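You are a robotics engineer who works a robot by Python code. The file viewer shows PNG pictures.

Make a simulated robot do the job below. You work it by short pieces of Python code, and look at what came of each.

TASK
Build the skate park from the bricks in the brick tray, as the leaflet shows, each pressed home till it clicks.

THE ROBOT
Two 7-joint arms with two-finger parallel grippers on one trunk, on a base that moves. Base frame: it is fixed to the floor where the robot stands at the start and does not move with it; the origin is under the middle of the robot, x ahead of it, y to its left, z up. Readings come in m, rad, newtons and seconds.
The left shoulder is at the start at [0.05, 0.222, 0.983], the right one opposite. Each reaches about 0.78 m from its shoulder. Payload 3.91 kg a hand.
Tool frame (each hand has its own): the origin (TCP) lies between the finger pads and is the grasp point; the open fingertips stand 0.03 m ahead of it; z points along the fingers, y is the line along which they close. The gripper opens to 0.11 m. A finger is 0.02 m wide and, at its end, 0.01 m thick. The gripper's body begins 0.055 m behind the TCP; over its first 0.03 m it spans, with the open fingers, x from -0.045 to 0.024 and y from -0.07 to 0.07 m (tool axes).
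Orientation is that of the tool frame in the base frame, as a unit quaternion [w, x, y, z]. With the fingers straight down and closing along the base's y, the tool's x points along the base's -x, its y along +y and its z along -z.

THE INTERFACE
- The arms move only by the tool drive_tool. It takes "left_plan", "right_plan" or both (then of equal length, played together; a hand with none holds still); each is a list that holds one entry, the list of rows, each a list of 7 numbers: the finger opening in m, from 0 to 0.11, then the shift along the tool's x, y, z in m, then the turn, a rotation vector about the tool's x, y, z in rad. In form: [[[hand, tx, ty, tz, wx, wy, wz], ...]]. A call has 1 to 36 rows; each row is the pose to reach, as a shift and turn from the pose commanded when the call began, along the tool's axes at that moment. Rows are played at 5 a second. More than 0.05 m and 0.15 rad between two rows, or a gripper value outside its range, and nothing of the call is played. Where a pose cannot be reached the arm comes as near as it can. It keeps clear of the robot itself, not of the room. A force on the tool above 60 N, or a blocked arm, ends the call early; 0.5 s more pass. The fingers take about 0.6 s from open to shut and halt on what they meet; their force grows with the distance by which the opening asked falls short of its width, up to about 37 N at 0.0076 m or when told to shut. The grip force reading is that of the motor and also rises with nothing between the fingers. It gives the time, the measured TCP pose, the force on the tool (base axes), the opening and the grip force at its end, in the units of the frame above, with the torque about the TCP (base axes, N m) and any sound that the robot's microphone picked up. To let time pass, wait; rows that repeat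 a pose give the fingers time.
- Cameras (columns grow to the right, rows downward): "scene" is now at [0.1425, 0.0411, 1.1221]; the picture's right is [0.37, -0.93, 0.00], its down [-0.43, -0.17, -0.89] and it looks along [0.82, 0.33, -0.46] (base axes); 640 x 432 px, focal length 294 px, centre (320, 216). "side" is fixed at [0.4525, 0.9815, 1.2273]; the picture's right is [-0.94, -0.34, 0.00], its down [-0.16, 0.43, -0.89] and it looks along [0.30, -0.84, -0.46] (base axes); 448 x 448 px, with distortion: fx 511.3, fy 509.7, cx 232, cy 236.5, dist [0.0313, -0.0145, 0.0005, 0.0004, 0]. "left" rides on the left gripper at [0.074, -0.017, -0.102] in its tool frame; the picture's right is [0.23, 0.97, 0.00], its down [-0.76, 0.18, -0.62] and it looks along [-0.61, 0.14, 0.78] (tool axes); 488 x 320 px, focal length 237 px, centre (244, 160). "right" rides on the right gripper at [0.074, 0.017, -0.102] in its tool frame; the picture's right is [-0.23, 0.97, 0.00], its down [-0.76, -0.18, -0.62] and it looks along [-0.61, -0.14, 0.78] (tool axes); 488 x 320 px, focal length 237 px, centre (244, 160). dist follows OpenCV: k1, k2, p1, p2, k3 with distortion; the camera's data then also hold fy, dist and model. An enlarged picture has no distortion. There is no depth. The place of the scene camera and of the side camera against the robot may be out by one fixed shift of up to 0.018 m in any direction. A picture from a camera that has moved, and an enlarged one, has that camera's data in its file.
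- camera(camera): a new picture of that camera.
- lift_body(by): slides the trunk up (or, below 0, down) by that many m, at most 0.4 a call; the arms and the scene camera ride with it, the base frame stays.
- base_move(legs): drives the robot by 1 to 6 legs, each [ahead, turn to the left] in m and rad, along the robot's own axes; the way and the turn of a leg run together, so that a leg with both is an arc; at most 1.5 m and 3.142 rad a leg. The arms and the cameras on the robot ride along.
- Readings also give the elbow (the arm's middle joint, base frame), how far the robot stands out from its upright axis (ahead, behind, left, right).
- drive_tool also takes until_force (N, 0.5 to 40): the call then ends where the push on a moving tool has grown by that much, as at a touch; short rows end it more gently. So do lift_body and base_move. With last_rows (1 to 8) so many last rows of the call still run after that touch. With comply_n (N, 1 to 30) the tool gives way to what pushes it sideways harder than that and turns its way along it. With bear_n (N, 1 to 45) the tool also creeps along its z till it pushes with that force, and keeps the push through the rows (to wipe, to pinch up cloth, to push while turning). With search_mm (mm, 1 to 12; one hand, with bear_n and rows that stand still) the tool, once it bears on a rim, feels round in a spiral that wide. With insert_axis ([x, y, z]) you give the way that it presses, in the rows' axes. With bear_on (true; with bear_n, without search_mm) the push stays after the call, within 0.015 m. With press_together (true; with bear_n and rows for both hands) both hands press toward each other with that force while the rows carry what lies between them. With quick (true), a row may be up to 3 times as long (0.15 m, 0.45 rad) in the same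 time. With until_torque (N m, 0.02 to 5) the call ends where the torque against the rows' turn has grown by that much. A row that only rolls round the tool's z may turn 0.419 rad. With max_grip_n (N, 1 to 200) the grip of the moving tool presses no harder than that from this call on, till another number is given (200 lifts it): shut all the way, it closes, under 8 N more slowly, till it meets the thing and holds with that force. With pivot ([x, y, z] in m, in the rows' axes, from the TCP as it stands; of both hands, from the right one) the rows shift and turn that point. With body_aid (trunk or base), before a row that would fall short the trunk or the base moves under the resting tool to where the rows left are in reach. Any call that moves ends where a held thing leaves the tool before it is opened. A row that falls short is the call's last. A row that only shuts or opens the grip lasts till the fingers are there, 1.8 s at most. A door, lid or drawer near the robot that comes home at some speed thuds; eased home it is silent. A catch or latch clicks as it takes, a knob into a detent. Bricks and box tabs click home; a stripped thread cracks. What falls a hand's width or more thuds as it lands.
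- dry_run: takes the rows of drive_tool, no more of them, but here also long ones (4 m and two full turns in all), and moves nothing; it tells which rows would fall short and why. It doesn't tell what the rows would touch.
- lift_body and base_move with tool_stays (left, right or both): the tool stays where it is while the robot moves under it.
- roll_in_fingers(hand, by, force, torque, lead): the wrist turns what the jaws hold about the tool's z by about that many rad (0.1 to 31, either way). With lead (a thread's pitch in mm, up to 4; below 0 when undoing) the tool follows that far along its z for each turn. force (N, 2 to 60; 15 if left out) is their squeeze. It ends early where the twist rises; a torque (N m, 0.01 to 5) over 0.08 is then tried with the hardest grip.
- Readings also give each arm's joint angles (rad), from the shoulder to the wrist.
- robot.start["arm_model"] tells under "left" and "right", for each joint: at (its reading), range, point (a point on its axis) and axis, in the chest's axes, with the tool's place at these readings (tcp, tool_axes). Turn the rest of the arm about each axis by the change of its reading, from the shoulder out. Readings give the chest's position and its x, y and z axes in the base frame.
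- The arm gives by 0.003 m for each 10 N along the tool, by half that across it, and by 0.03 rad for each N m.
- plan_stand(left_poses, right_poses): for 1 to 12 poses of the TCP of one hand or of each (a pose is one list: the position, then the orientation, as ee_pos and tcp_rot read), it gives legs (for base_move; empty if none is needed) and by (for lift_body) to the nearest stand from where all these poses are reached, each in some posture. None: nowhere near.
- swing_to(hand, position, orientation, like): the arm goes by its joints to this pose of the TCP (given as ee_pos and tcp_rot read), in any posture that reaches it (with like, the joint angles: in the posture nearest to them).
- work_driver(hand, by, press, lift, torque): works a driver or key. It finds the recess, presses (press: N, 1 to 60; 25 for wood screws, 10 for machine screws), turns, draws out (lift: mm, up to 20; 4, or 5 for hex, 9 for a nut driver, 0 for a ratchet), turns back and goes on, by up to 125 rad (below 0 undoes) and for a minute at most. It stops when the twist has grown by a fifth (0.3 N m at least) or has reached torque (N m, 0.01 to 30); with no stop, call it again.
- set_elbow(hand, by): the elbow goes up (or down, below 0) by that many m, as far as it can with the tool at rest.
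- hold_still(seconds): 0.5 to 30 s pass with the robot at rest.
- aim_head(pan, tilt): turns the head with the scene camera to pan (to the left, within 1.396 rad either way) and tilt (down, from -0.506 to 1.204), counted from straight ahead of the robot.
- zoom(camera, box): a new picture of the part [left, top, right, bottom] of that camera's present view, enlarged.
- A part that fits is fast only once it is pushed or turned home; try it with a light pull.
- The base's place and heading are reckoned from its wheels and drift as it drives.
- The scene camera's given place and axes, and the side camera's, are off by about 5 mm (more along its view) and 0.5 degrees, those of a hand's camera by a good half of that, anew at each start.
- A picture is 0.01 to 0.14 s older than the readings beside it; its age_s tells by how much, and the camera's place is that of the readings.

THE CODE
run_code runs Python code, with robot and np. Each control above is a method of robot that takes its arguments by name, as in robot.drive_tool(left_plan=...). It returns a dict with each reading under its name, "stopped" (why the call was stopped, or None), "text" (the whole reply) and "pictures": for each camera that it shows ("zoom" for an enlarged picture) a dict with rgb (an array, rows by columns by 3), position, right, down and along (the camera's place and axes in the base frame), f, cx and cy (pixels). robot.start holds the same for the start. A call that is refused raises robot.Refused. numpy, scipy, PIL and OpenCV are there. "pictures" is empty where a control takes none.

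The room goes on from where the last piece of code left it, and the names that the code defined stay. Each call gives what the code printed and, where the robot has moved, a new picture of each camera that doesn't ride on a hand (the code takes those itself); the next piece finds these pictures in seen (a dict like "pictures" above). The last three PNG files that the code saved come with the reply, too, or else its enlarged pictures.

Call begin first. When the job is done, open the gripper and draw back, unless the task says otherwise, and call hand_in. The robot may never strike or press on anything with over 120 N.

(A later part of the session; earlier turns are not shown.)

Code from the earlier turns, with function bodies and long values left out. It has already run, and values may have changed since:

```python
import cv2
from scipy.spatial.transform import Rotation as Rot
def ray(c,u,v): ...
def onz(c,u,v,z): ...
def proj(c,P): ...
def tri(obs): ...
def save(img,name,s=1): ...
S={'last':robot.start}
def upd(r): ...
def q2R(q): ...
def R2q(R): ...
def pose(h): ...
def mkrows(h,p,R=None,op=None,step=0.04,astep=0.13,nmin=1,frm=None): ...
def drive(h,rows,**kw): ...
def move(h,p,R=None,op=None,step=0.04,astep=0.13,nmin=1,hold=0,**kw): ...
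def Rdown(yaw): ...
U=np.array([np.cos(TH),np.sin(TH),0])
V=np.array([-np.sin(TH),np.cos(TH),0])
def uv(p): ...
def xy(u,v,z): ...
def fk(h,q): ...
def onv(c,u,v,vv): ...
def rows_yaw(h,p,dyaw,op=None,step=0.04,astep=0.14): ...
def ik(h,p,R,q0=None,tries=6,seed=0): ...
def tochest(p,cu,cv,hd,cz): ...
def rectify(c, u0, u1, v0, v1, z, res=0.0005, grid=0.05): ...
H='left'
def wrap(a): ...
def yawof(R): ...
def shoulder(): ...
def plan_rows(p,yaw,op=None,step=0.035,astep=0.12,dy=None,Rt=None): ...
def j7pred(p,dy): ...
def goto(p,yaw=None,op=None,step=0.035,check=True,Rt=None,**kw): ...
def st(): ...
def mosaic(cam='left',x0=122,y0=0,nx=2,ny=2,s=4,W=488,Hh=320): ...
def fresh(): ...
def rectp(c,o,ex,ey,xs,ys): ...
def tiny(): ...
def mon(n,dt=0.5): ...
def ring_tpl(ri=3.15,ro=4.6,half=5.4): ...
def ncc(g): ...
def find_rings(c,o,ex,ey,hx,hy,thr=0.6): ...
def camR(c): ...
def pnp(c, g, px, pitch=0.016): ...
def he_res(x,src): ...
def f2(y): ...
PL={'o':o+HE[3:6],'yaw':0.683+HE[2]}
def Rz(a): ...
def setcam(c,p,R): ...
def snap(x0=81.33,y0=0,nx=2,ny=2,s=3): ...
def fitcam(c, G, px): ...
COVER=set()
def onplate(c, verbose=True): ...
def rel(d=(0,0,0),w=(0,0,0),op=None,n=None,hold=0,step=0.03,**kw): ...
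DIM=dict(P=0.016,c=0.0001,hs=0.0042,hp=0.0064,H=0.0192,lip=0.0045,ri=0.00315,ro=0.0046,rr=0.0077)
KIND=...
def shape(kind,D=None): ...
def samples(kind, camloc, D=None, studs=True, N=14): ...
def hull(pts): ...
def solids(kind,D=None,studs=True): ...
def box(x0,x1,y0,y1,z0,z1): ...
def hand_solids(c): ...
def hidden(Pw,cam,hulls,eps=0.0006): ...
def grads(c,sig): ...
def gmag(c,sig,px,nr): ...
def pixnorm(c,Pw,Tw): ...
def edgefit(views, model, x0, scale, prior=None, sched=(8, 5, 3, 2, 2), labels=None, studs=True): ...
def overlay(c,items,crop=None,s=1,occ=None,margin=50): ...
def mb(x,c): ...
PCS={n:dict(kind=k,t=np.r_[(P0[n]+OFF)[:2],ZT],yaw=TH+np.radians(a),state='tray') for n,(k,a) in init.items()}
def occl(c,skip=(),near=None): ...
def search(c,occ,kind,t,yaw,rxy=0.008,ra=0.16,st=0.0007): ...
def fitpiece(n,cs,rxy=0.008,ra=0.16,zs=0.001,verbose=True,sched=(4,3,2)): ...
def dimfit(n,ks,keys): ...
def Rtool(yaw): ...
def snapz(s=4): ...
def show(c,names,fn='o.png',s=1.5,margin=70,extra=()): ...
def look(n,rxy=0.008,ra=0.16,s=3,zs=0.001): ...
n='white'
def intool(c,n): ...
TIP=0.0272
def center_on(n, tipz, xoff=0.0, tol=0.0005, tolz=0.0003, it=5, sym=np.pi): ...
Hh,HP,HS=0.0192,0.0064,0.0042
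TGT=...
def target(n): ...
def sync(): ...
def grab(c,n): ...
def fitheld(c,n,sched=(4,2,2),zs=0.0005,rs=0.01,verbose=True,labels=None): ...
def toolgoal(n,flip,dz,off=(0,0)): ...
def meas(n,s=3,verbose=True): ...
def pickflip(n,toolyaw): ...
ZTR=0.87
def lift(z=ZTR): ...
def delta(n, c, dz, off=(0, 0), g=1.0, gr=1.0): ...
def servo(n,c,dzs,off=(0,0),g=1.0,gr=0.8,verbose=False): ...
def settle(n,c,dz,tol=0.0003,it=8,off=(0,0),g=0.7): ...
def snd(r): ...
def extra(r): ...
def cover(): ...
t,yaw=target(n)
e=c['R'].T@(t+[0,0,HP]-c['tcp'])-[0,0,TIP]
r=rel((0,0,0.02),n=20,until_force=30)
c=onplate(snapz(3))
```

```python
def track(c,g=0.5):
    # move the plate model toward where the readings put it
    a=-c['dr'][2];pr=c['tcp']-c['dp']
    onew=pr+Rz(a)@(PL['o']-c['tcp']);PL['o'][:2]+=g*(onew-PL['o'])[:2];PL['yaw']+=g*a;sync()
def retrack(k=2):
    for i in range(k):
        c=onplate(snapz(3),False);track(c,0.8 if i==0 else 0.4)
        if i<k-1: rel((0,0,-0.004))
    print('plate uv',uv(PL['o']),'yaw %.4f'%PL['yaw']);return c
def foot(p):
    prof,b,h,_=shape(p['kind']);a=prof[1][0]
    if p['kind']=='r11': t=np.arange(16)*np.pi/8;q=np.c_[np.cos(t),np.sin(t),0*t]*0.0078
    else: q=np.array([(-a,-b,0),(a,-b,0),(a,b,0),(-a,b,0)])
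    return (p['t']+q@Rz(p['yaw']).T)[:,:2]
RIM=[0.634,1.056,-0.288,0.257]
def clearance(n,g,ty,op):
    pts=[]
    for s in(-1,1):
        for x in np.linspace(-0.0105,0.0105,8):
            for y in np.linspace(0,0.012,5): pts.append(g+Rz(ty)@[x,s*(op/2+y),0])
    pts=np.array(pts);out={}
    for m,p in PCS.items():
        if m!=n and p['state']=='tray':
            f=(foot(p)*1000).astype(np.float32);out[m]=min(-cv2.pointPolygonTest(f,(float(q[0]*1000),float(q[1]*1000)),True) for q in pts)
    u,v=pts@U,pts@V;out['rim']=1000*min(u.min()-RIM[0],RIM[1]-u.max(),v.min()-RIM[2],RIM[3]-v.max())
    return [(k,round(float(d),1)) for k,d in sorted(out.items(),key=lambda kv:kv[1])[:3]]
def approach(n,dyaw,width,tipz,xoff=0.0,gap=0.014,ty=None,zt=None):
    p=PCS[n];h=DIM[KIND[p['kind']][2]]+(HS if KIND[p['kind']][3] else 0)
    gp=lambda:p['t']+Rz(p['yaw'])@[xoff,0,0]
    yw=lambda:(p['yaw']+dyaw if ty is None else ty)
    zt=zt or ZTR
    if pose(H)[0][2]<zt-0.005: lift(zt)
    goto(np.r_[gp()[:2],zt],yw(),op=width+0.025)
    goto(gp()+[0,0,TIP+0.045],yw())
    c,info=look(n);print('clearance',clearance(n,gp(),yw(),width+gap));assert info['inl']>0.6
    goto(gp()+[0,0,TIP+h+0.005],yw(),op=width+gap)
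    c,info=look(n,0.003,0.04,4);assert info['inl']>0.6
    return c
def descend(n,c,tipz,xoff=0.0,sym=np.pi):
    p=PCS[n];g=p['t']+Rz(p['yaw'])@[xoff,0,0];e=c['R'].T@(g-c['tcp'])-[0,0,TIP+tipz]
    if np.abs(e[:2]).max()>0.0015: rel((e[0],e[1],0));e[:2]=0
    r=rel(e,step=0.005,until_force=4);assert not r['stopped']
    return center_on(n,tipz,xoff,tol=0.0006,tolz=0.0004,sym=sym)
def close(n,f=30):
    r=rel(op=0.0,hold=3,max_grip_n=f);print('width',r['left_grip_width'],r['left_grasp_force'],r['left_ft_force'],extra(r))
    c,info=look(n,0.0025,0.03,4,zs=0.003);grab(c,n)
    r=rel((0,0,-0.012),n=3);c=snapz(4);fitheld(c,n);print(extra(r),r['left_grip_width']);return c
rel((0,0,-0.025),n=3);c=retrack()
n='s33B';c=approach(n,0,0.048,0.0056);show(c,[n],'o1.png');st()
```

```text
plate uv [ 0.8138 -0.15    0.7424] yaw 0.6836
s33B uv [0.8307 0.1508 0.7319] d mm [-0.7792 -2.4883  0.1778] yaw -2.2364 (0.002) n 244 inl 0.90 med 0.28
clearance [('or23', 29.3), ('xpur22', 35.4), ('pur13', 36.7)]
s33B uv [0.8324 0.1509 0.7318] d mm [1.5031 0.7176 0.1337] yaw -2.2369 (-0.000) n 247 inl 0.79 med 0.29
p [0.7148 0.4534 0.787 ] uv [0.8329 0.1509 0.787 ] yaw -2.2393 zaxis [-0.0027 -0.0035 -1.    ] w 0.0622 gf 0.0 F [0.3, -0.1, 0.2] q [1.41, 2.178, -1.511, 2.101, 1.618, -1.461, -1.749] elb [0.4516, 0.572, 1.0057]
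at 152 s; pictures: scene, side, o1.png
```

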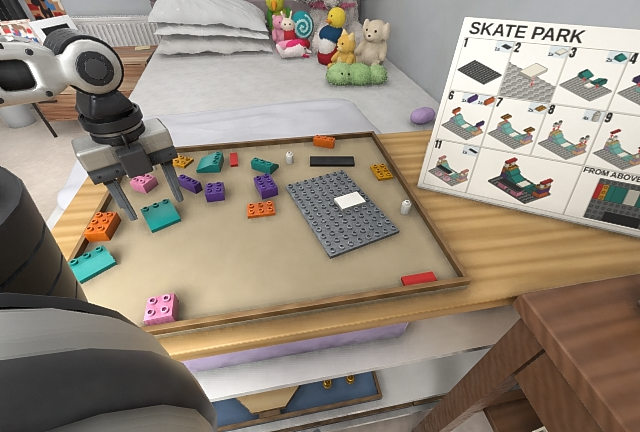

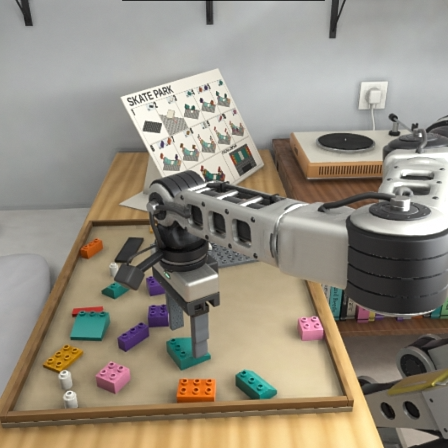

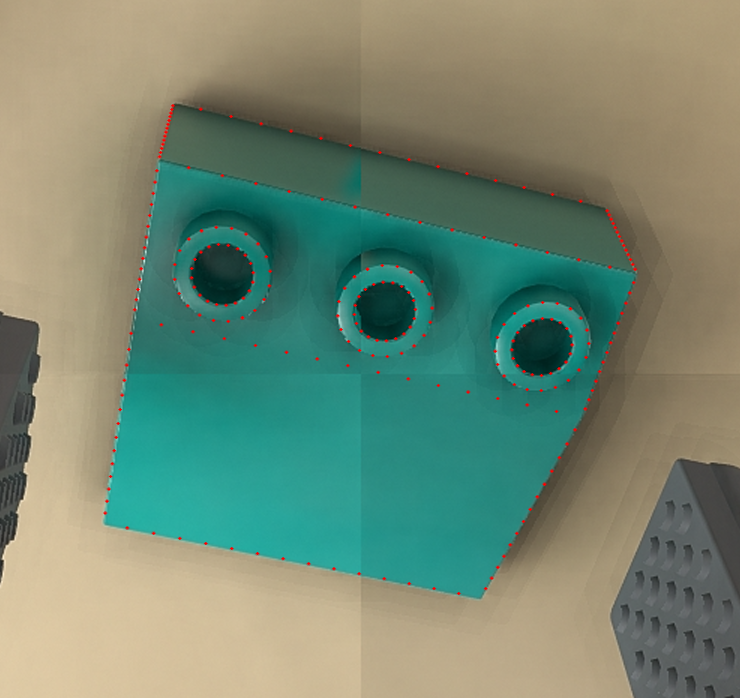

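```python
def carry(n,toolyaw,dz,off=(0,0),zt=None):
    zt=zt or ZTR;lift(zt);pickflip(n,toolyaw);pg,Rg=toolgoal(n,PCS[n]['flip'],dz,off)
    goto([pg[0],pg[1],max(zt,pg[2])],yawof(Rg));goto(pg,yawof(Rg),Rt=Rg,step=0.02);st()
    c=meas(n);track(c,0.3);return meas(n,verbose=False)
c=descend(n,c,0.0056);c=close(n,200)
c=carry(n,PL['yaw']+np.pi,HS+0.014,off=(0.001,0),zt=0.83);show(c,[n,'white'],'o.png',margin=100)
```

```text
s33B uv [0.8319 0.1509 0.7323] d mm [-0.4316 -0.1195  0.5791] yaw -2.2356 (0.001) n 247 inl 0.78 med 0.32
 err mm [-1.1753 -0.8389 -0.3404] mrad [ 0.5766  4.2459 -3.8345]
s33B uv [0.8324 0.1517 0.7316] d mm [ 0.1114  0.925  -0.1383] yaw -2.2357 (-0.000) n 246 inl 0.79 med 0.29
 err mm [ 0.2009  0.5908 -0.2992] mrad [ 5.6869 -4.6864  4.6066]
width 0.0461 37.2 [-0.1, 0.3, -0.6] []
s33B uv [0.8322 0.1522 0.7316] d mm [-0.3378  0.3626 -0.0562] yaw -2.2350 (0.001) n 218 inl 0.83 med 0.31
 held s33B [-0.0375  0.1015 32.4733] rot since grab [-0.8988 -4.9447  2.0614] inl 0.83 med 0.28 n 217
[] 0.0461
p [0.8577 0.1761 0.7899] uv [ 0.8609 -0.1598  0.7899] yaw -2.4518 zaxis [ 0.0171 -0.0002 -0.9999] w 0.0461 gf 36.9 F [-0.6, 0.0, -1.0] q [1.278, 1.126, -1.204, 1.667, 1.442, -1.677, -1.375] elb [0.7007, 0.4194, 0.9491]
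plate: n 33 rms 0.14 dp mm [-0.3056  1.0829 -0.606 ] dr mrad [1.3489 1.4872 0.0086]
 held s33B [ 0.2841 -0.0732 31.9321] rot since grab [ 2.2589 -4.2208  1.0309] inl 0.84 med 0.19 n 216
 OFFSET (plate axes) mm [ 2.6966  1.9088 18.665 ] mrad [ 0.2554 -3.5847  0.7577] F [-0.6, 0.0, -1.0]
 OFFSET (plate axes) mm [ 2.6963  1.9147 18.6653] mrad [ 0.7638 -3.5039  0.9384] F [-0.6, 0.0, -1.0]
at 160 s; pictures: scene, side, o.png
```

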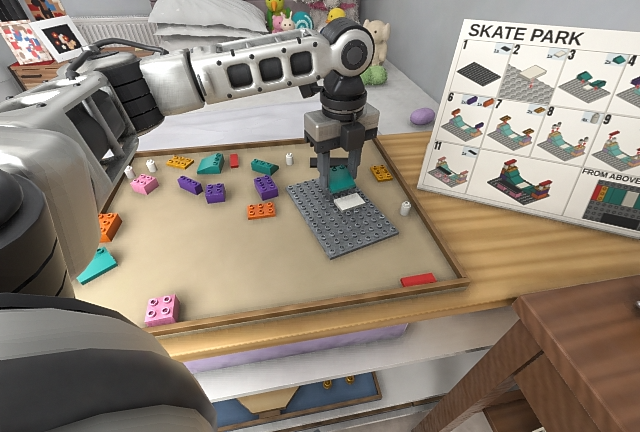

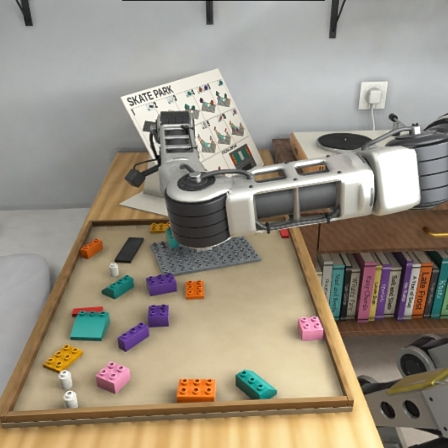

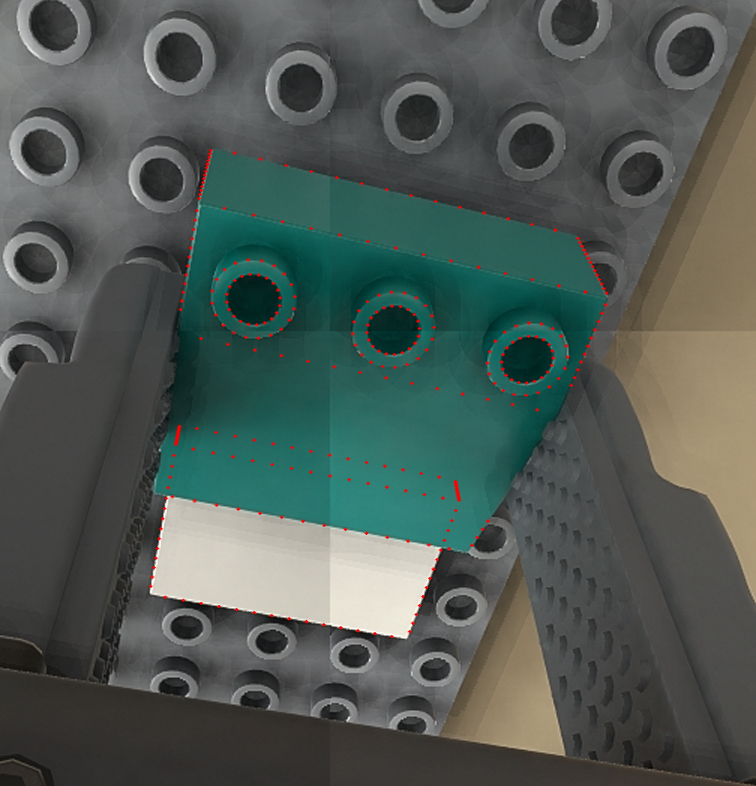

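```python
def enter(n,c,off=(0,0),steps=(0.007,0.004),tol=0.0003):
    for i,dz in enumerate(steps):
        cc=dict(c);cc['er']=c['er']*(np.abs(c['er'])>[0.006,0.006,0.003] if i==0 else np.abs(c['er'])>[0.012,0.012,0.005])
        d,w=delta(n,cc,HS+dz,off,0.85,0.7);r=rel(d,w,step=0.005,until_force=3);c=meas(n,verbose=False)
        if r['stopped']: return c
    c=settle(n,c,HS+steps[-1],tol=0.0005,off=off)
    d,w=delta(n,dict(c,er=c['er']*0),HS+0.0008,(0,0),0.7,0);r=rel(d,w,n=3,until_force=3);c=meas(n,verbose=False)
    c=settle(n,c,HS+0.0008,tol=tol)
    r=rel(c['R'].T@[0,0,-0.006],n=10,until_force=4);print(extra(r)[:-1]);c=meas(n)
    return c
c=enter(n,c,off=(0.0005,0));show(c,[n],'o.png',margin=100)
```

```text
OFFSET (plate axes) mm [ 2.1191 -0.7648 11.2225] mrad [ 0.5785 -3.7048  0.6586] F [0.0, 0.4, -0.5]
 OFFSET (plate axes) mm [0.6846 0.5598 8.3699] mrad [-0.5197 -3.9981  1.2281] F [0.4, -0.3, -0.8]
 OFFSET (plate axes) mm [ 0.1287 -0.2439  8.1474] mrad [-0.3143 -3.6352  0.8845] F [0.0, 0.3, 0.3]
 OFFSET (plate axes) mm [ 0.2307 -0.3933  4.5815] mrad [-0.6776 -4.1749  1.1895] F [-0.5, -0.6, 0.6]
 OFFSET (plate axes) mm [ 0.2011 -0.4176  5.2409] mrad [-0.6158 -3.9855  1.0267] F [-0.4, 0.4, -0.1]
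 OFFSET (plate axes) mm [ 0.1829 -0.4176  5.4751] mrad [-1.0449 -3.9321  1.2475] F [0.6, 0.1, -0.3]
 OFFSET (plate axes) mm [-0.4247 -0.0968  4.5881] mrad [-1.4849 -4.5357  1.0449] F [0.1, -0.2, -0.5]
 OFFSET (plate axes) mm [0.1203 0.9045 4.3781] mrad [-1.3433 -4.3796  1.6977] F [0.4, -0.4, 0.2]
 OFFSET (plate axes) mm [-0.4221  0.1081  5.2362] mrad [-1.6398 -4.0257  1.1163] F [-0.7, 0.4, 0.6]
 OFFSET (plate axes) mm [ 0.4705 -0.3057  5.2511] mrad [-1.2029 -3.9113  1.6357] F [-0.7, 0.1, 0.0]
 OFFSET (plate axes) mm [ 0.4952 -0.4373  5.3182] mrad [-1.369  -4.1135  1.0832] F [-0.7, 0.0, -0.2]
 OFFSET (plate axes) mm [-0.4228 -0.1286  5.3987] mrad [-1.5886 -4.3419  1.17  ] F [-0.8, -0.4, 0.7]
STOP stopped in row 6 (left hand): the force on the tool changed by as much as was asked; the commanded pose now lies on the row's line, as far along as the tool got
[]
plate: n 32 rms 0.19 dp mm [-0.0043  2.1505 -0.1861] dr mrad [ 0.6915  0.6394 -2.3566]
 held s33B [ 0.2499 -0.028  31.9878] rot since grab [ 0.7259 -4.4826 -0.0268] inl 0.84 med 0.21 n 215
 OFFSET (plate axes) mm [-0.0815 -0.0184  3.4998] mrad [-1.5743 -3.4803 -0.2026] F [0.6, 0.5, 0.5]
at 168 s; pictures: scene, side, o.png
```

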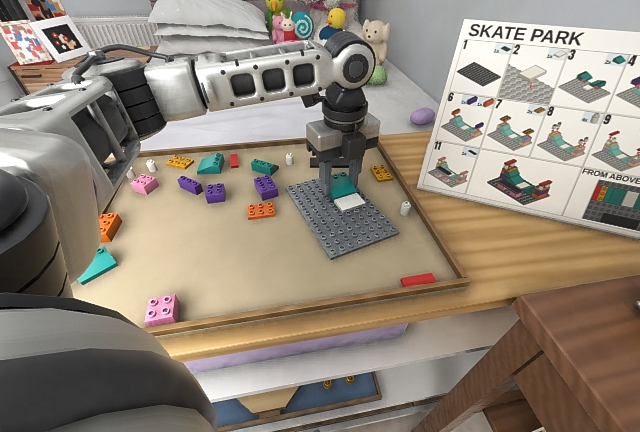

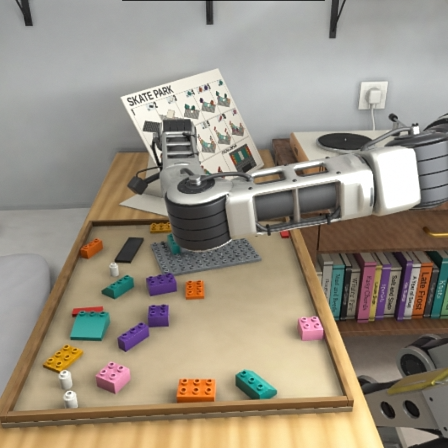

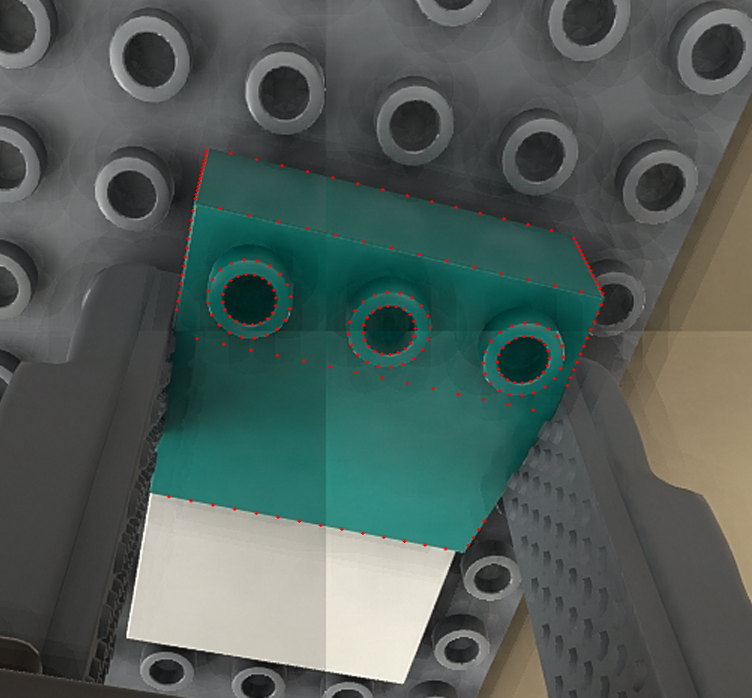

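```python
CLICK={'white':1}
def press(n,fmax=42,stepz=0.004,maxd=0.034,after=1):
    tot=np.zeros(3);F=np.zeros(3);clicks=0;R=pose(H)[1];left=after
    while -tot[2]<maxd:
        p=pose(H)[0];away=p-shoulder();away[2]=0;away/=np.linalg.norm(away)
        sz=stepz if not clicks else 0.002
        d=np.array([0,0,-sz])-0.08*sz*away+np.r_[np.clip(F[:2],-6,6)*0.00012*(np.abs(F[:2])>1.0),0]
        r=rel(R.T@d,n=2,hold=2);tot+=d;F=np.array(r.get('left_mean force',r['left_ft_force']));ex_=extra(r)
        print('  press %.0f mm F'%(-tot[2]*1000),F,'z %.4f'%r['left_ee_pos'][2],r['left_ft_torque'],ex_)
        clicks+=sum(l.count('click') for l in ex_ if l.startswith('heard'))
        if r['stopped'] or F[2]>fmax:break
        if clicks:
            if left==0:break
            left-=1
    CLICK[n]=CLICK.get(n,0)+clicks
    return clicks,F,tot
def unload(F,tot,keep=2.0):
    R=pose(H)[1]
    for k in range(4):
        if F[2]<keep+1.5:break
        dz=(F[2]-keep)*0.00042;d=np.array([0,0,dz])-np.r_[tot[:2],0]*dz/abs(tot[2])
        r=rel(R.T@d,n=2,hold=2);F=np.array(r.get('left_mean force',r['left_ft_force']))
    print('  unloaded',F,extra(r) if k else '');return F
k,F,tot=press(n);c=meas(n)
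show(c,[n],'o.png',margin=100)
```

```text
press 4 mm F [-1.78  0.73  7.47] z 0.7740 [0.03, 0.11, -0.04] []
  press 8 mm F [-1.95  1.58 14.65] z 0.7737 [0.05, 0.11, -0.01] []
  press 12 mm F [-0.38  2.07 21.44] z 0.7744 [0.08, 0.02, -0.05] []
  press 16 mm F [ 0.32  0.24 23.07] z 0.7710 [0.13, 0.11, -0.05] []
  press 20 mm F [ 2.33  1.52 30.18] z 0.7710 [0.13, 0.27, -0.08] []
  press 24 mm F [ 0.    2.58 37.65] z 0.7708 [0.14, 0.48, -0.04] []
  press 28 mm F [ 1.83  3.4  46.45] z 0.7706 [0.25, 0.62, -0.1] []
plate: n 27 rms 0.18 dp mm [ 0.4654  1.37   -0.1284] dr mrad [-0.2533 -0.5603 -0.5663]
 held s33B [ 0.1759 -0.0349 31.8352] rot since grab [  1.0134 -14.4039  -0.8412] inl 0.86 med 0.20 n 218
 OFFSET (plate axes) mm [-0.1201 -0.0324  0.3423] mrad [-11.3196   6.9839   0.1524] F [1.2, 3.8, 46.9]
at 174 s; pictures: scene, side, o.png
```

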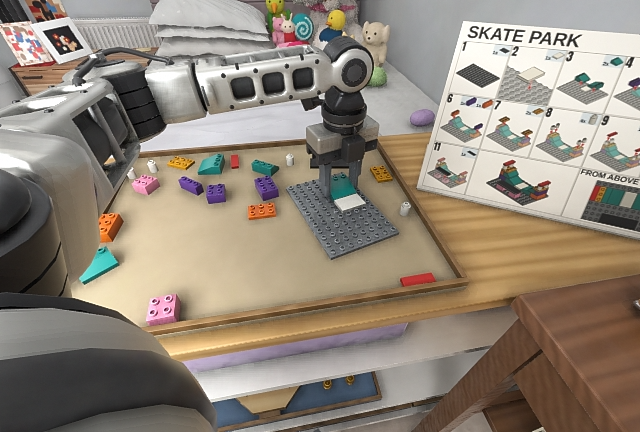

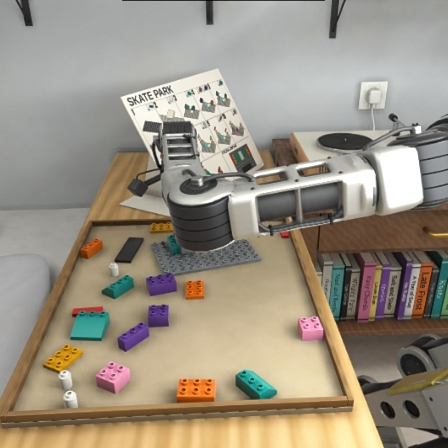

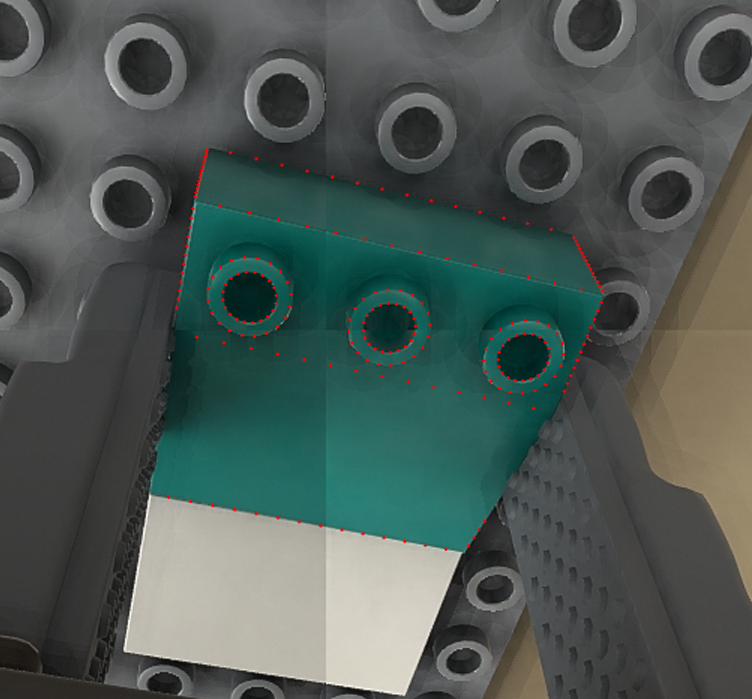

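```python
F=unload(F,tot)
r=rel(op=0.058,hold=2);print(extra(r),r['left_ft_force'])
r=rel((0,0,-0.004));
def check_placed(n,c):
    # 6-dof fit of a piece against its place
    p=PCS[n];t,yaw=target(n);yaw+=p.get('flip',0);R0=Rz(yaw);occ=occl(c,(n,),t)
    x,info=edgefit([(c,occ)],lambda x,c:(p['kind'],t+Rz(PL['yaw'])@x[:3],Rot.from_rotvec(Rz(PL['yaw'])@x[3:]).as_matrix()@R0,DIM),np.zeros(6),np.array([.001]*3+[.02]*3),prior=lambda x:np.r_[x[:2]/0.0002,x[2]/0.003,x[3:5]/0.03,x[5]/0.005]*0.7,sched=(5,3,2))
    print(' placed',n,'mm',x[:3]*1000,'mrad',x[3:]*1000,'inl %.2f n %d'%(info['inl'],info['n']));return x
PCS[n]['state']='placed';sync();cover()
c=onplate(snapz(3));track(c);c=onplate(snapz(3));check_placed(n,c);st()
t,yaw=target(n);e=c['R'].T@(t-c['tcp'])-[0,0,TIP+0.007];w=Rot.from_matrix(c['R'].T@Rdown(yaw)).as_rotvec();print(e,w)
rel(e,w);c=onplate(snapz(3));e=c['R'].T@(t-c['tcp'])-[0,0,TIP+0.007];w=Rot.from_matrix(c['R'].T@Rdown(yaw)).as_rotvec();print(e,w)
show(c,[n],'o.png',margin=100)
```

```text
unloaded [-0.2  -1.29  2.65] []
[] [1.0, -0.2, 3.0]
plate: n 31 rms 0.18 dp mm [ 2.8417 -4.5172 -0.2288] dr mrad [ -1.1984  -0.8856 -10.5247]
plate: n 30 rms 0.18 dp mm [ 1.428  -2.2592 -0.2321] dr mrad [-1.143  -0.7961 -5.2341]
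 placed s33B mm [-0.1233 -0.0424  0.278 ] mrad [-7.0722  8.1888 -0.4346] inl 0.85 n 248
p [0.8554 0.1736 0.7728] uv [ 0.8578 -0.1612  0.7728] yaw -2.4519 zaxis [ 0.0145  0.001  -0.9999] w 0.0586 gf 0.0 F [-0.4, -0.1, 0.7] q [1.232, 1.121, -1.199, 1.67, 1.419, -1.642, -1.37] elb [0.7024, 0.4186, 0.9444]
[ 0.0012 -0.0047 -0.0005] [ 0.0099 -0.0119 -0.0054]
plate: n 30 rms 0.20 dp mm [ 0.6483 -3.2818 -1.071 ] dr mrad [-1.131  -0.2969 -4.2355]
[ 0.0003 -0.0006  0.0009] [0.0026 0.0042 0.0043]
at 178 s; pictures: scene, side, o.png
```

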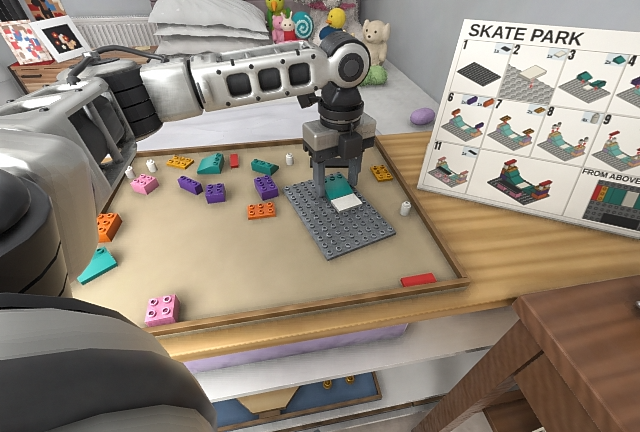

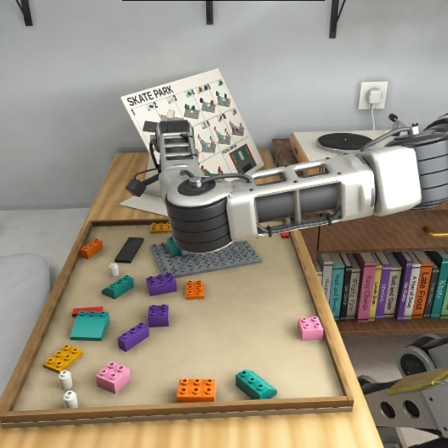

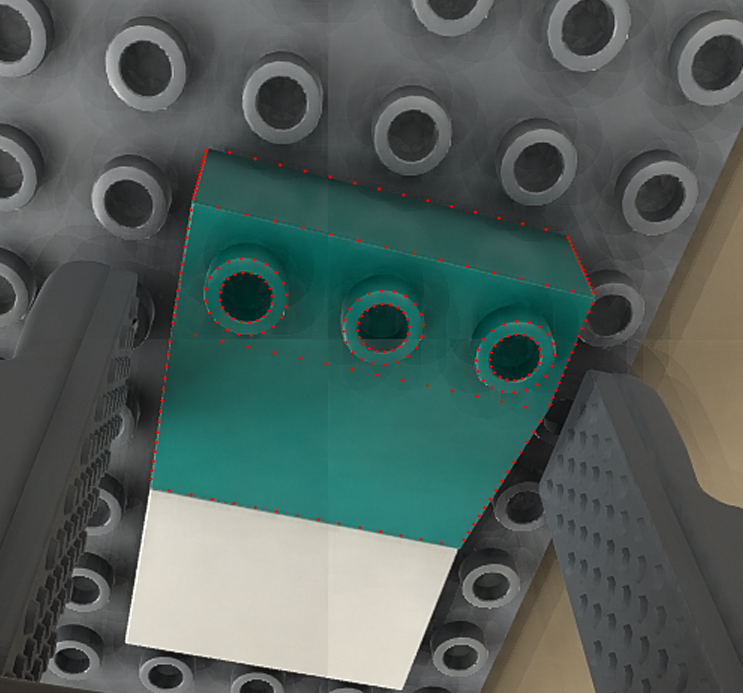

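```python
track(c,0.8);c=onplate(snapz(3));t,yaw=target(n)
r=rel(op=0.0,hold=3,max_grip_n=200);print(r['left_grip_width'],r['left_ft_force'],extra(r))
c=onplate(snapz(3));PCS[n]['t'],PCS[n]['yaw']=target(n);grab(c,n);c=meas(n)
k,F,tot=press(n);c=meas(n)
show(c,[n],'o.png',margin=100)
```

```text
plate: n 30 rms 0.19 dp mm [ 0.1297 -0.6563 -1.071 ] dr mrad [-1.1355 -0.2904 -0.8586]
0.0463 [0.5, 0.2, 0.2] []
plate: n 32 rms 0.19 dp mm [ 0.1311 -0.0369 -0.5476] dr mrad [ 0.3819 -0.1905  2.2315]
plate: n 32 rms 0.19 dp mm [ 0.1319 -0.037  -0.5461] dr mrad [ 0.3878 -0.196   2.2338]
 held s33B [ 0.3011  0.163  34.3295] rot since grab [-6.7595 -7.8003 -0.523 ] inl 0.84 med 0.24 n 217
 OFFSET (plate axes) mm [-0.1272 -0.0656  0.2143] mrad [-6.8102  7.7439  0.571 ] F [0.5, 0.2, 0.2]
  press 4 mm F [-0.09  0.75  5.72] z 0.7743 [0.07, 0.04, 0.02] []
  press 8 mm F [-1.81  2.17 15.41] z 0.7718 [0.14, 0.2, -0.04] []
  press 12 mm F [ 1.25  3.82 22.83] z 0.7718 [0.2, 0.32, -0.06] []
  press 16 mm F [ 3.46  2.75 29.55] z 0.7717 [0.25, 0.36, -0.11] []
  press 20 mm F [ 2.17  3.19 36.73] z 0.7715 [0.22, 0.33, -0.13] []
  press 24 mm F [-1.36  1.47 42.55] z 0.7724 [0.22, 0.26, -0.12] []
plate: n 32 rms 0.20 dp mm [ 0.5602  0.7274 -0.2409] dr mrad [-0.9338  0.6494  1.1095]
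 held s33B [ 0.1578 -0.1002 33.6789] rot since grab [ 13.224  -15.1398  -3.5829] inl 0.85 med 0.23 n 218
 OFFSET (plate axes) mm [-0.1543 -0.0226  0.1892] mrad [-0.7187 10.6814  0.4817] F [-0.5, 2.0, 41.6]
at 185 s; pictures: scene, side, o.png
```

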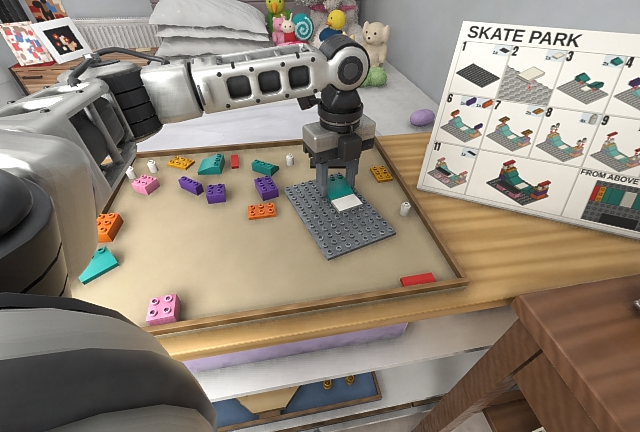

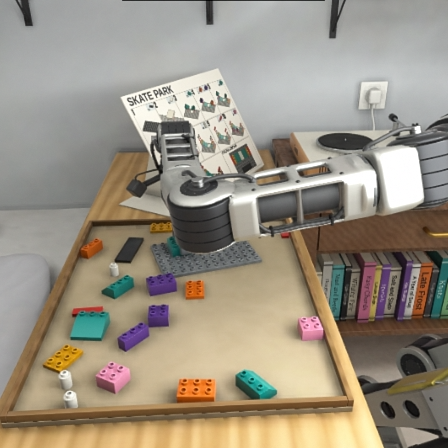

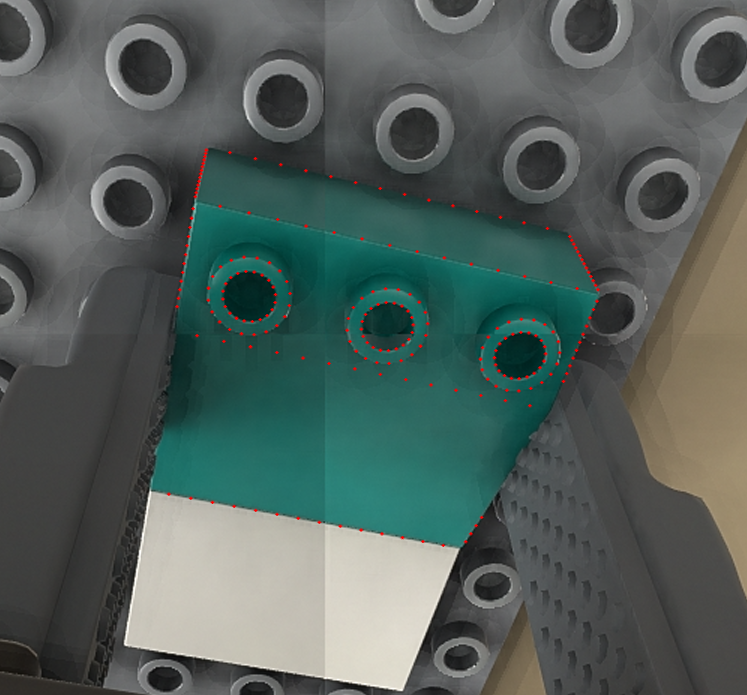

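```python
Rp=Rz(PL['yaw']);R=c['R']
for k in range(3):
    w=Rp@[0,-0.012,0];d=np.array([0,0,-0.001])-np.cross(w,R@PCS[n]['th'])
    r=rel(R.T@d,R.T@w,n=2,hold=2);F=np.array(r['left_mean force']);print(F,Rp.T@r['left_ft_torque'],extra(r));tot[2]-=0.001
    c=meas(n)
    if 'click' in r['text']:break
show(c,[n],'o.png',margin=100)
```

```text
[-1.62  2.28 43.53] [ 0.2788  0.1326 -0.09  ] []
plate: n 27 rms 0.18 dp mm [ 0.0336  1.4396 -0.1051] dr mrad [0.9753 0.5754 1.919 ]
 held s33B [-0.0333 -0.1618 33.1924] rot since grab [ 18.4047 -30.8102  -6.5865] inl 0.84 med 0.22 n 217
 OFFSET (plate axes) mm [-0.1491  0.001   0.1941] mrad [ 0.8257 10.533   0.688 ] F [-2.4, 2.5, 43.9]
[-1.33  2.63 44.77] [ 0.2918  0.0699 -0.05  ] []
plate: n 27 rms 0.18 dp mm [ 1.1883 -0.1757 -0.1656] dr mrad [ 0.1796 -0.026   1.0688]
 held s33B [-0.1628 -0.1774 32.8243] rot since grab [ 19.3132 -43.9364  -7.3204] inl 0.86 med 0.21 n 219
 OFFSET (plate axes) mm [-0.1389  0.0191  0.2475] mrad [ 1.4977 10.5237  0.377 ] F [-2.3, 2.2, 45.2]
[-0.9   3.42 46.97] [ 0.3892  0.0151 -0.3   ] []
plate: n 27 rms 0.18 dp mm [ 1.3587  0.6161 -0.0513] dr mrad [0.0356 0.8178 0.79  ]
 held s33B [-0.2813 -0.1865 32.4479] rot since grab [ 19.6652 -56.502   -7.9295] inl 0.84 med 0.22 n 220
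 OFFSET (plate axes) mm [-0.1483  0.0385  0.2592] mrad [ 1.6783 11.2155  0.4719] F [-2.5, 3.7, 46.9]
at 188 s; pictures: scene, side, o.png
```

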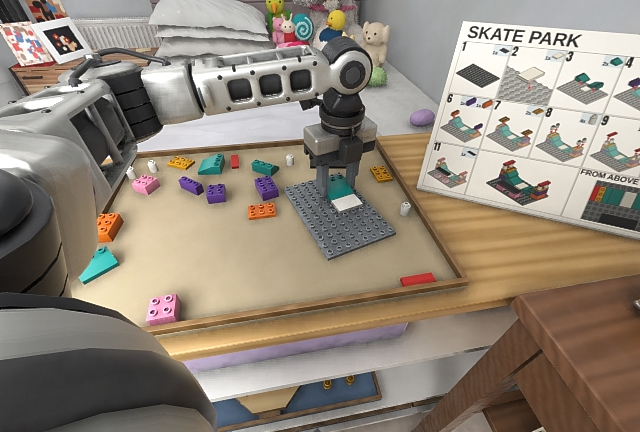

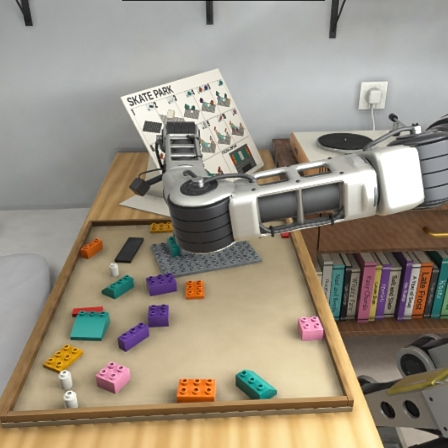

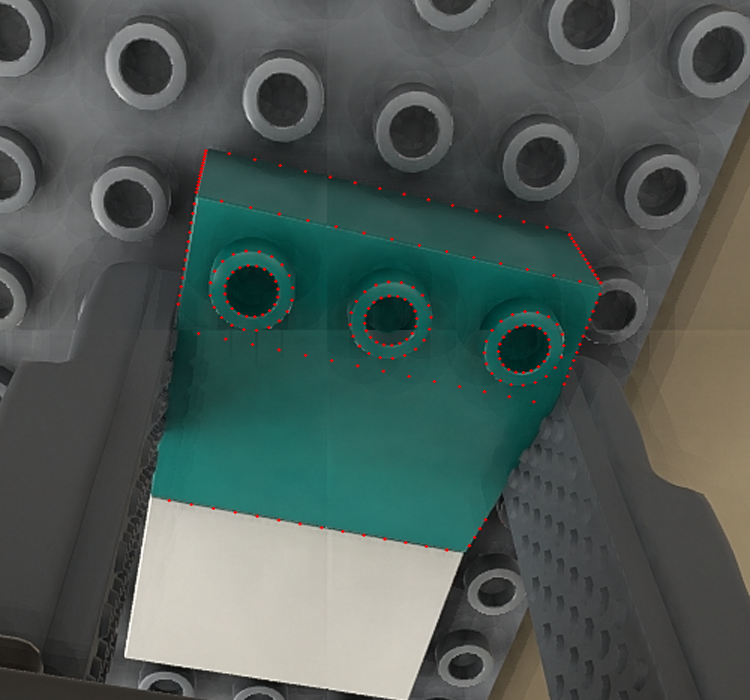

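```python
def unload(F,tot,keep=0.3):
    R=pose(H)[1];ev=[]
    for k in range(6):
        if F[2]<keep+0.7:break
        dz=max(0.0005,(F[2]-keep)*0.00043);d=np.array([0,0,dz])-np.r_[tot[:2],0]*dz/abs(tot[2])
        r=rel(R.T@d,n=2,hold=2);F=np.array(r.get('left_mean force',r['left_ft_force']));ev+=extra(r)
    print('  unloaded',F,ev);return F
F=unload(F,tot)
r=rel(op=0.058,hold=2);print(extra(r),r['left_ft_force'])
r=rel((0,0,-0.03),n=5);print(extra(r))
PCS[n]['state']='placed';sync();cover()
c=retrack();t,yaw=target(n)
goto(t+Rz(PL['yaw'])@[-0.01,0.05,0.075],PL['yaw']-np.pi/2,op=0.11);c=onplate(snapz(3));check_placed(n,c);check_placed('white',c)
q=proj(c,t+Rz(PL['yaw'])@[-0.015,0.024,0.004])/3+[81.33,0];print(q)
z=robot.zoom(camera='left',box=[q[0]-50,q[1]-33,q[0]+50,q[1]+33])['pictures']['zoom'];save(z['rgb'],'z1.png',2)
z=robot.zoom(camera='side',box=[150,205,225,280])['pictures']['zoom'];save(z['rgb'],'z2.png',2)
```

```text
unloaded [0.07 0.42 0.35] []
[] [0.2, -0.3, 0.2]
[]
plate uv [ 0.8126 -0.1463  0.7424] yaw 0.6979
plate: n 58 rms 0.09 dp mm [ 0.111  -0.3213 -0.554 ] dr mrad [ 0.0775  1.4628 -2.3252]
 placed s33B mm [-0.5926  0.6715  0.9175] mrad [ 7.1093 16.0441  1.3497] inl 0.86 n 249
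 placed white mm [-0.0316 -0.5678 -0.6227] mrad [-4.599  -0.5632 -0.0392] inl 1.00 n 98
[233.0006 118.367 ]
at 198 s; pictures: scene, side, z1.png, z2.png
```

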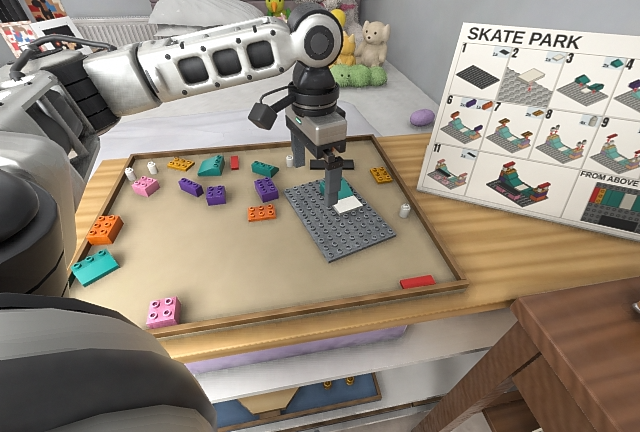

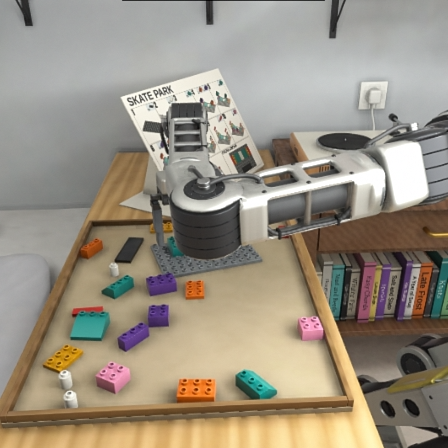

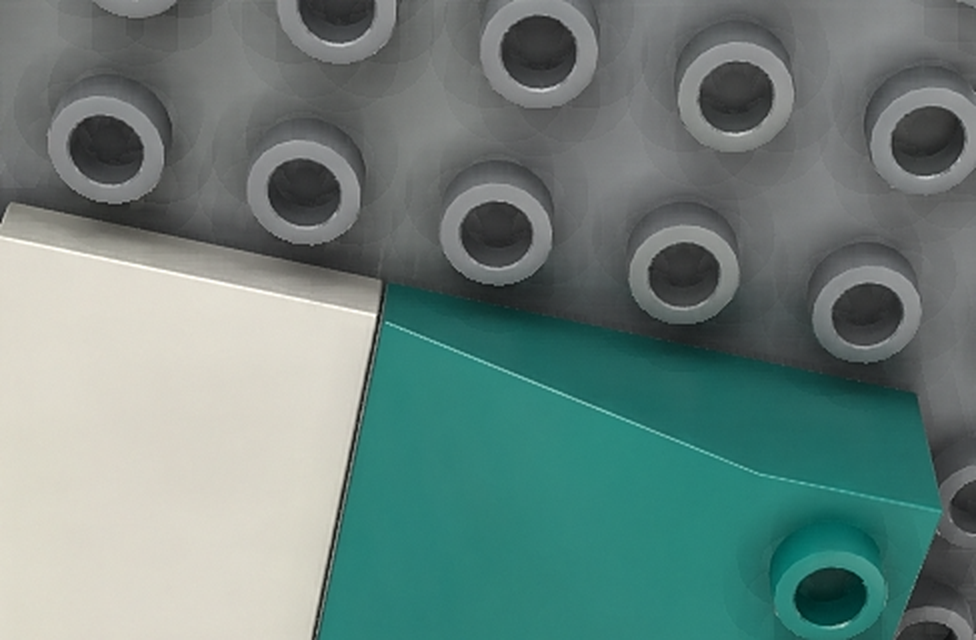

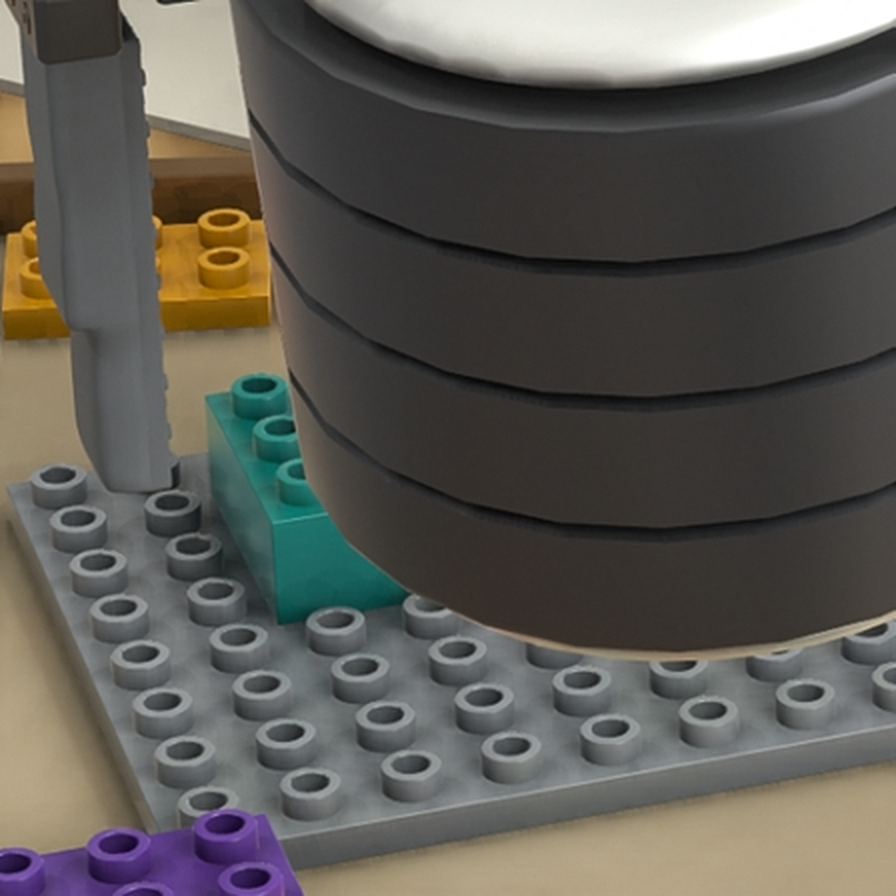

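```python
HEARD=[]
def _log(r):
    for l in r.get('text','').split('\n'):
        if 'heard' in l: HEARD.append((r.get('t'),l));print('   ***',l)
    return r
_upd=upd
def upd(r): return _upd(_log(r))
def mosaic(cam='left',x0=122,y0=0,nx=2,ny=2,s=4,W=488,Hh=320):
    tw,th=W/s,Hh/s;rows=[];c0=None
    for j in range(ny):
        row=[]
        for i in range(nx):
            z=_log(robot.zoom(camera=cam,box=[x0+i*tw,y0+j*th,x0+(i+1)*tw,y0+(j+1)*th]))['pictures']['zoom']
            if c0 is None:c0=dict(z)
            row.append(z['rgb'])
        rows.append(np.hstack(row))
    c0['rgb']=np.ascontiguousarray(np.vstack(rows));return c0
print(S['last']['robot x, y, heading'],S['last']['chest position'],S['last']['chest axes'])
def poke(n,pl,ztop,toolyaw,fmax=40,zt=0.012):
    # press with the closed fingertips at plate point pl (mm), whose top is ztop above the plate's face
    g=lambda:PL['o']+Rz(PL['yaw'])@[pl[0]/1000,pl[1]/1000,ztop-HS]
    goto(g()+[0,0,TIP+zt],toolyaw,op=0.0);rel(hold=1)
    c=onplate(snapz(3),False);track(c,0.3);c=onplate(snapz(3),False)
    e=c['R'].T@(g()-c['tcp'])-[0,0,TIP+0.003];rel(e,step=0.005,until_force=3)
    r=rel((0,0,0.008),n=8,until_force=3)
    c=onplate(snapz(3),False);print(' touch at',Rz(PL['yaw']).T@(c['tcp']+c['R']@[0,0,TIP]-g())*1000)
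    k,F,tot=press(n,fmax=fmax,after=0)
    c=onplate(snapz(3),False);print(' loaded at',Rz(PL['yaw']).T@(c['tcp']+c['R']@[0,0,TIP]-g())*1000)
    unload(F,tot);rel((0,0,-zt),n=3);return k,c
goto(t+[0,0,0.075],PL['yaw']+np.pi,op=0.0)
# fingertip edge meets the slope 10 mm from the tool's axis
k,c=poke(n,(22,-24),0.0192-0.0123*(48-32)/32,PL['yaw']+np.pi,fmax=30,zt=0.02)
show(c,[n],'o.png',margin=100)
```

```text
[0.2764, 0.1171, -0.571] [0.2829, 0.113, 0.988] [[0.8438, -0.5366, 0.0], [0.5366, 0.8438, 0.0], [0.0, 0.0, 1.0]]
STOP stopped in row 6 (left hand): the force on the tool changed by as much as was asked; the commanded pose now lies on the row's line, as far along as the tool got
 touch at [1.3267 0.783  0.2423]
  press 4 mm F [-0.54  0.59  6.87] z 0.7792 [0.06, -0.01, 0.02] []
  press 8 mm F [ 0.23  1.74 13.25] z 0.7784 [0.15, -0.1, 0.01] []
  press 12 mm F [-0.8   0.99 21.03] z 0.7783 [0.19, -0.08, 0.01] []
  press 16 mm F [-2.17  0.92 27.26] z 0.7783 [0.27, -0.13, 0.01] []
  press 20 mm F [-1.18  2.48 34.98] z 0.7782 [0.35, -0.16, -0.04] []
 loaded at [ 0.9341  0.7506 -0.5883]
  unloaded [ 0.05 -0.27  0.2 ] []
at 214 s; pictures: scene, side, o.png
```

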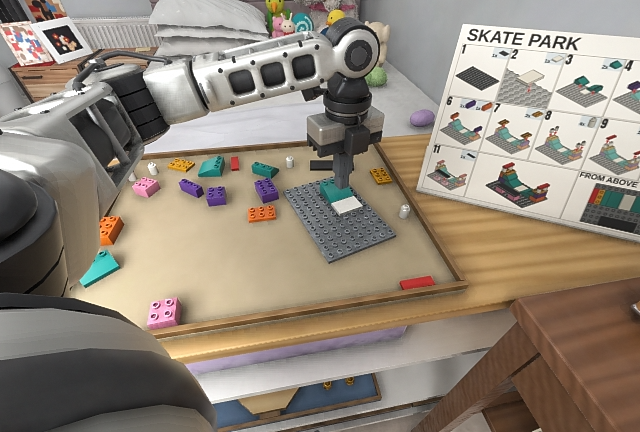

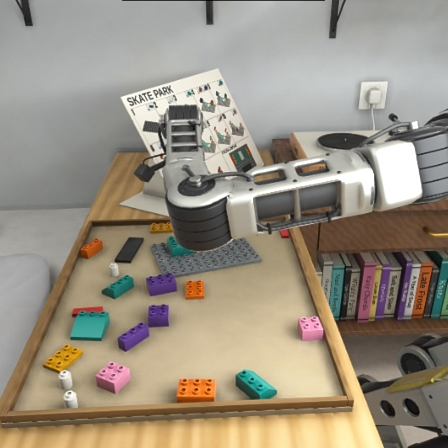

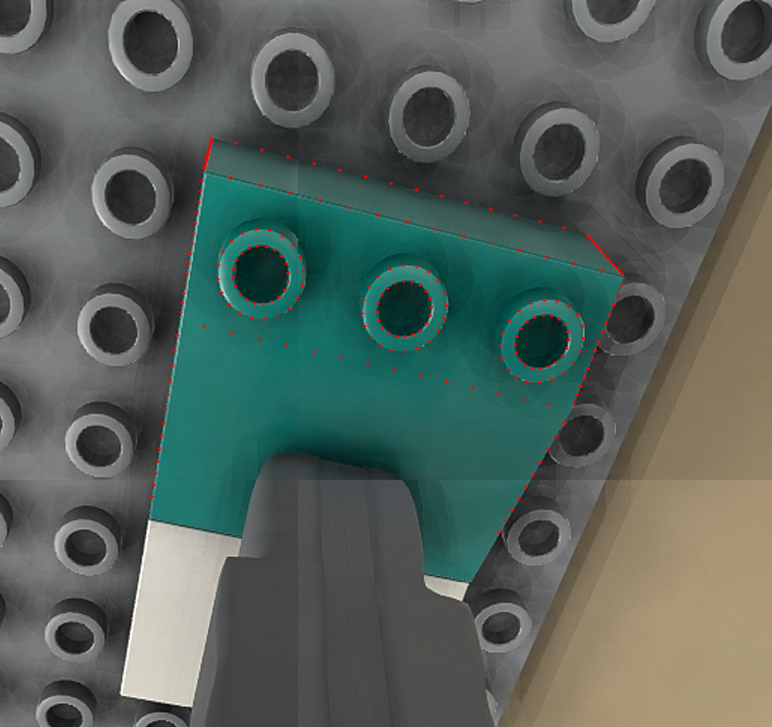

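```python
def views_of(n,yaws,dz=0.035,s=3):
    out=[]
    for a in yaws:
        t,yaw=target(n);h=DIM[KIND[PCS[n]['kind']][2]]
        goto(t+[0,0,h+TIP+dz]-0.01*np.array([np.cos(PL['yaw']+a),np.sin(PL['yaw']+a),0]),PL['yaw']+a,op=0.11);rel()
        c=onplate(snap(x0=122,y0=0,nx=2,ny=3,s=4),False);out.append(c)
    return out
def multifit(n,cs,keys=(),labels=None,D0=None):
    p=PCS[n];t,yaw=target(n);R0=Rz(yaw);Rp=Rz(PL['yaw']);D0=D0 or DIM
    vs=[(c,occl(c,(n,),t)) for c in cs]
    x,info=edgefit(vs,lambda x,c:(p['kind'],t+Rp@x[:3],Rot.from_rotvec(Rp@x[3:6]).as_matrix()@R0,dict(D0,**dict(zip(keys,x[6:])))),np.r_[np.zeros(6),[D0[k] for k in keys]],np.array([.001]*3+[.02]*3+[.001]*len(keys)),sched=(4,2,2),labels=labels,prior=lambda x:x[3:6]*5)
    print(n,labels,'mm',x[:3]*1000,'mrad',x[3:6]*1000,dict(zip(keys,np.round(x[6:]*1000,2))),'inl %.2f n %d'%(info['inl'],info['n']));return x,info
rel((0,0,-0.02))
MV=views_of(n,[np.pi,-np.pi/2,0,np.pi/2-0.6])
multifit(n,MV,labels=['ri','ro']);multifit(n,MV,keys=('c','lip','hs'));multifit('white',MV,keys=('c',));multifit('white',MV,keys=('c','hp'))
save(np.hstack([cv2.resize(show(c,[n,'white'],None,margin=20),(500,500)) for c in MV[:3]]),'o.png')
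```

```text
s33B ['ri', 'ro'] mm [-0.0561 -0.06   -0.1383] mrad [1.0792 1.8139 1.1281] {} inl 0.91 n 476
s33B None mm [-0.4896 -0.1071  0.2881] mrad [-0.6254 20.5772  0.8467] {'c': np.float64(0.19), 'lip': np.float64(5.74), 'hs': np.float64(4.07)} inl 0.80 n 969
white None mm [ 0.0267 -0.1113  0.056 ] mrad [-0.1691  0.3998 -0.3354] {'c': np.float64(0.29)} inl 0.97 n 381
white None mm [ 0.0259 -0.1118  0.1863] mrad [-0.334   0.1993 -0.3338] {'c': np.float64(0.29), 'hp': np.float64(6.25)} inl 0.97 n 382
at 225 s; pictures: scene, side, o.png
```

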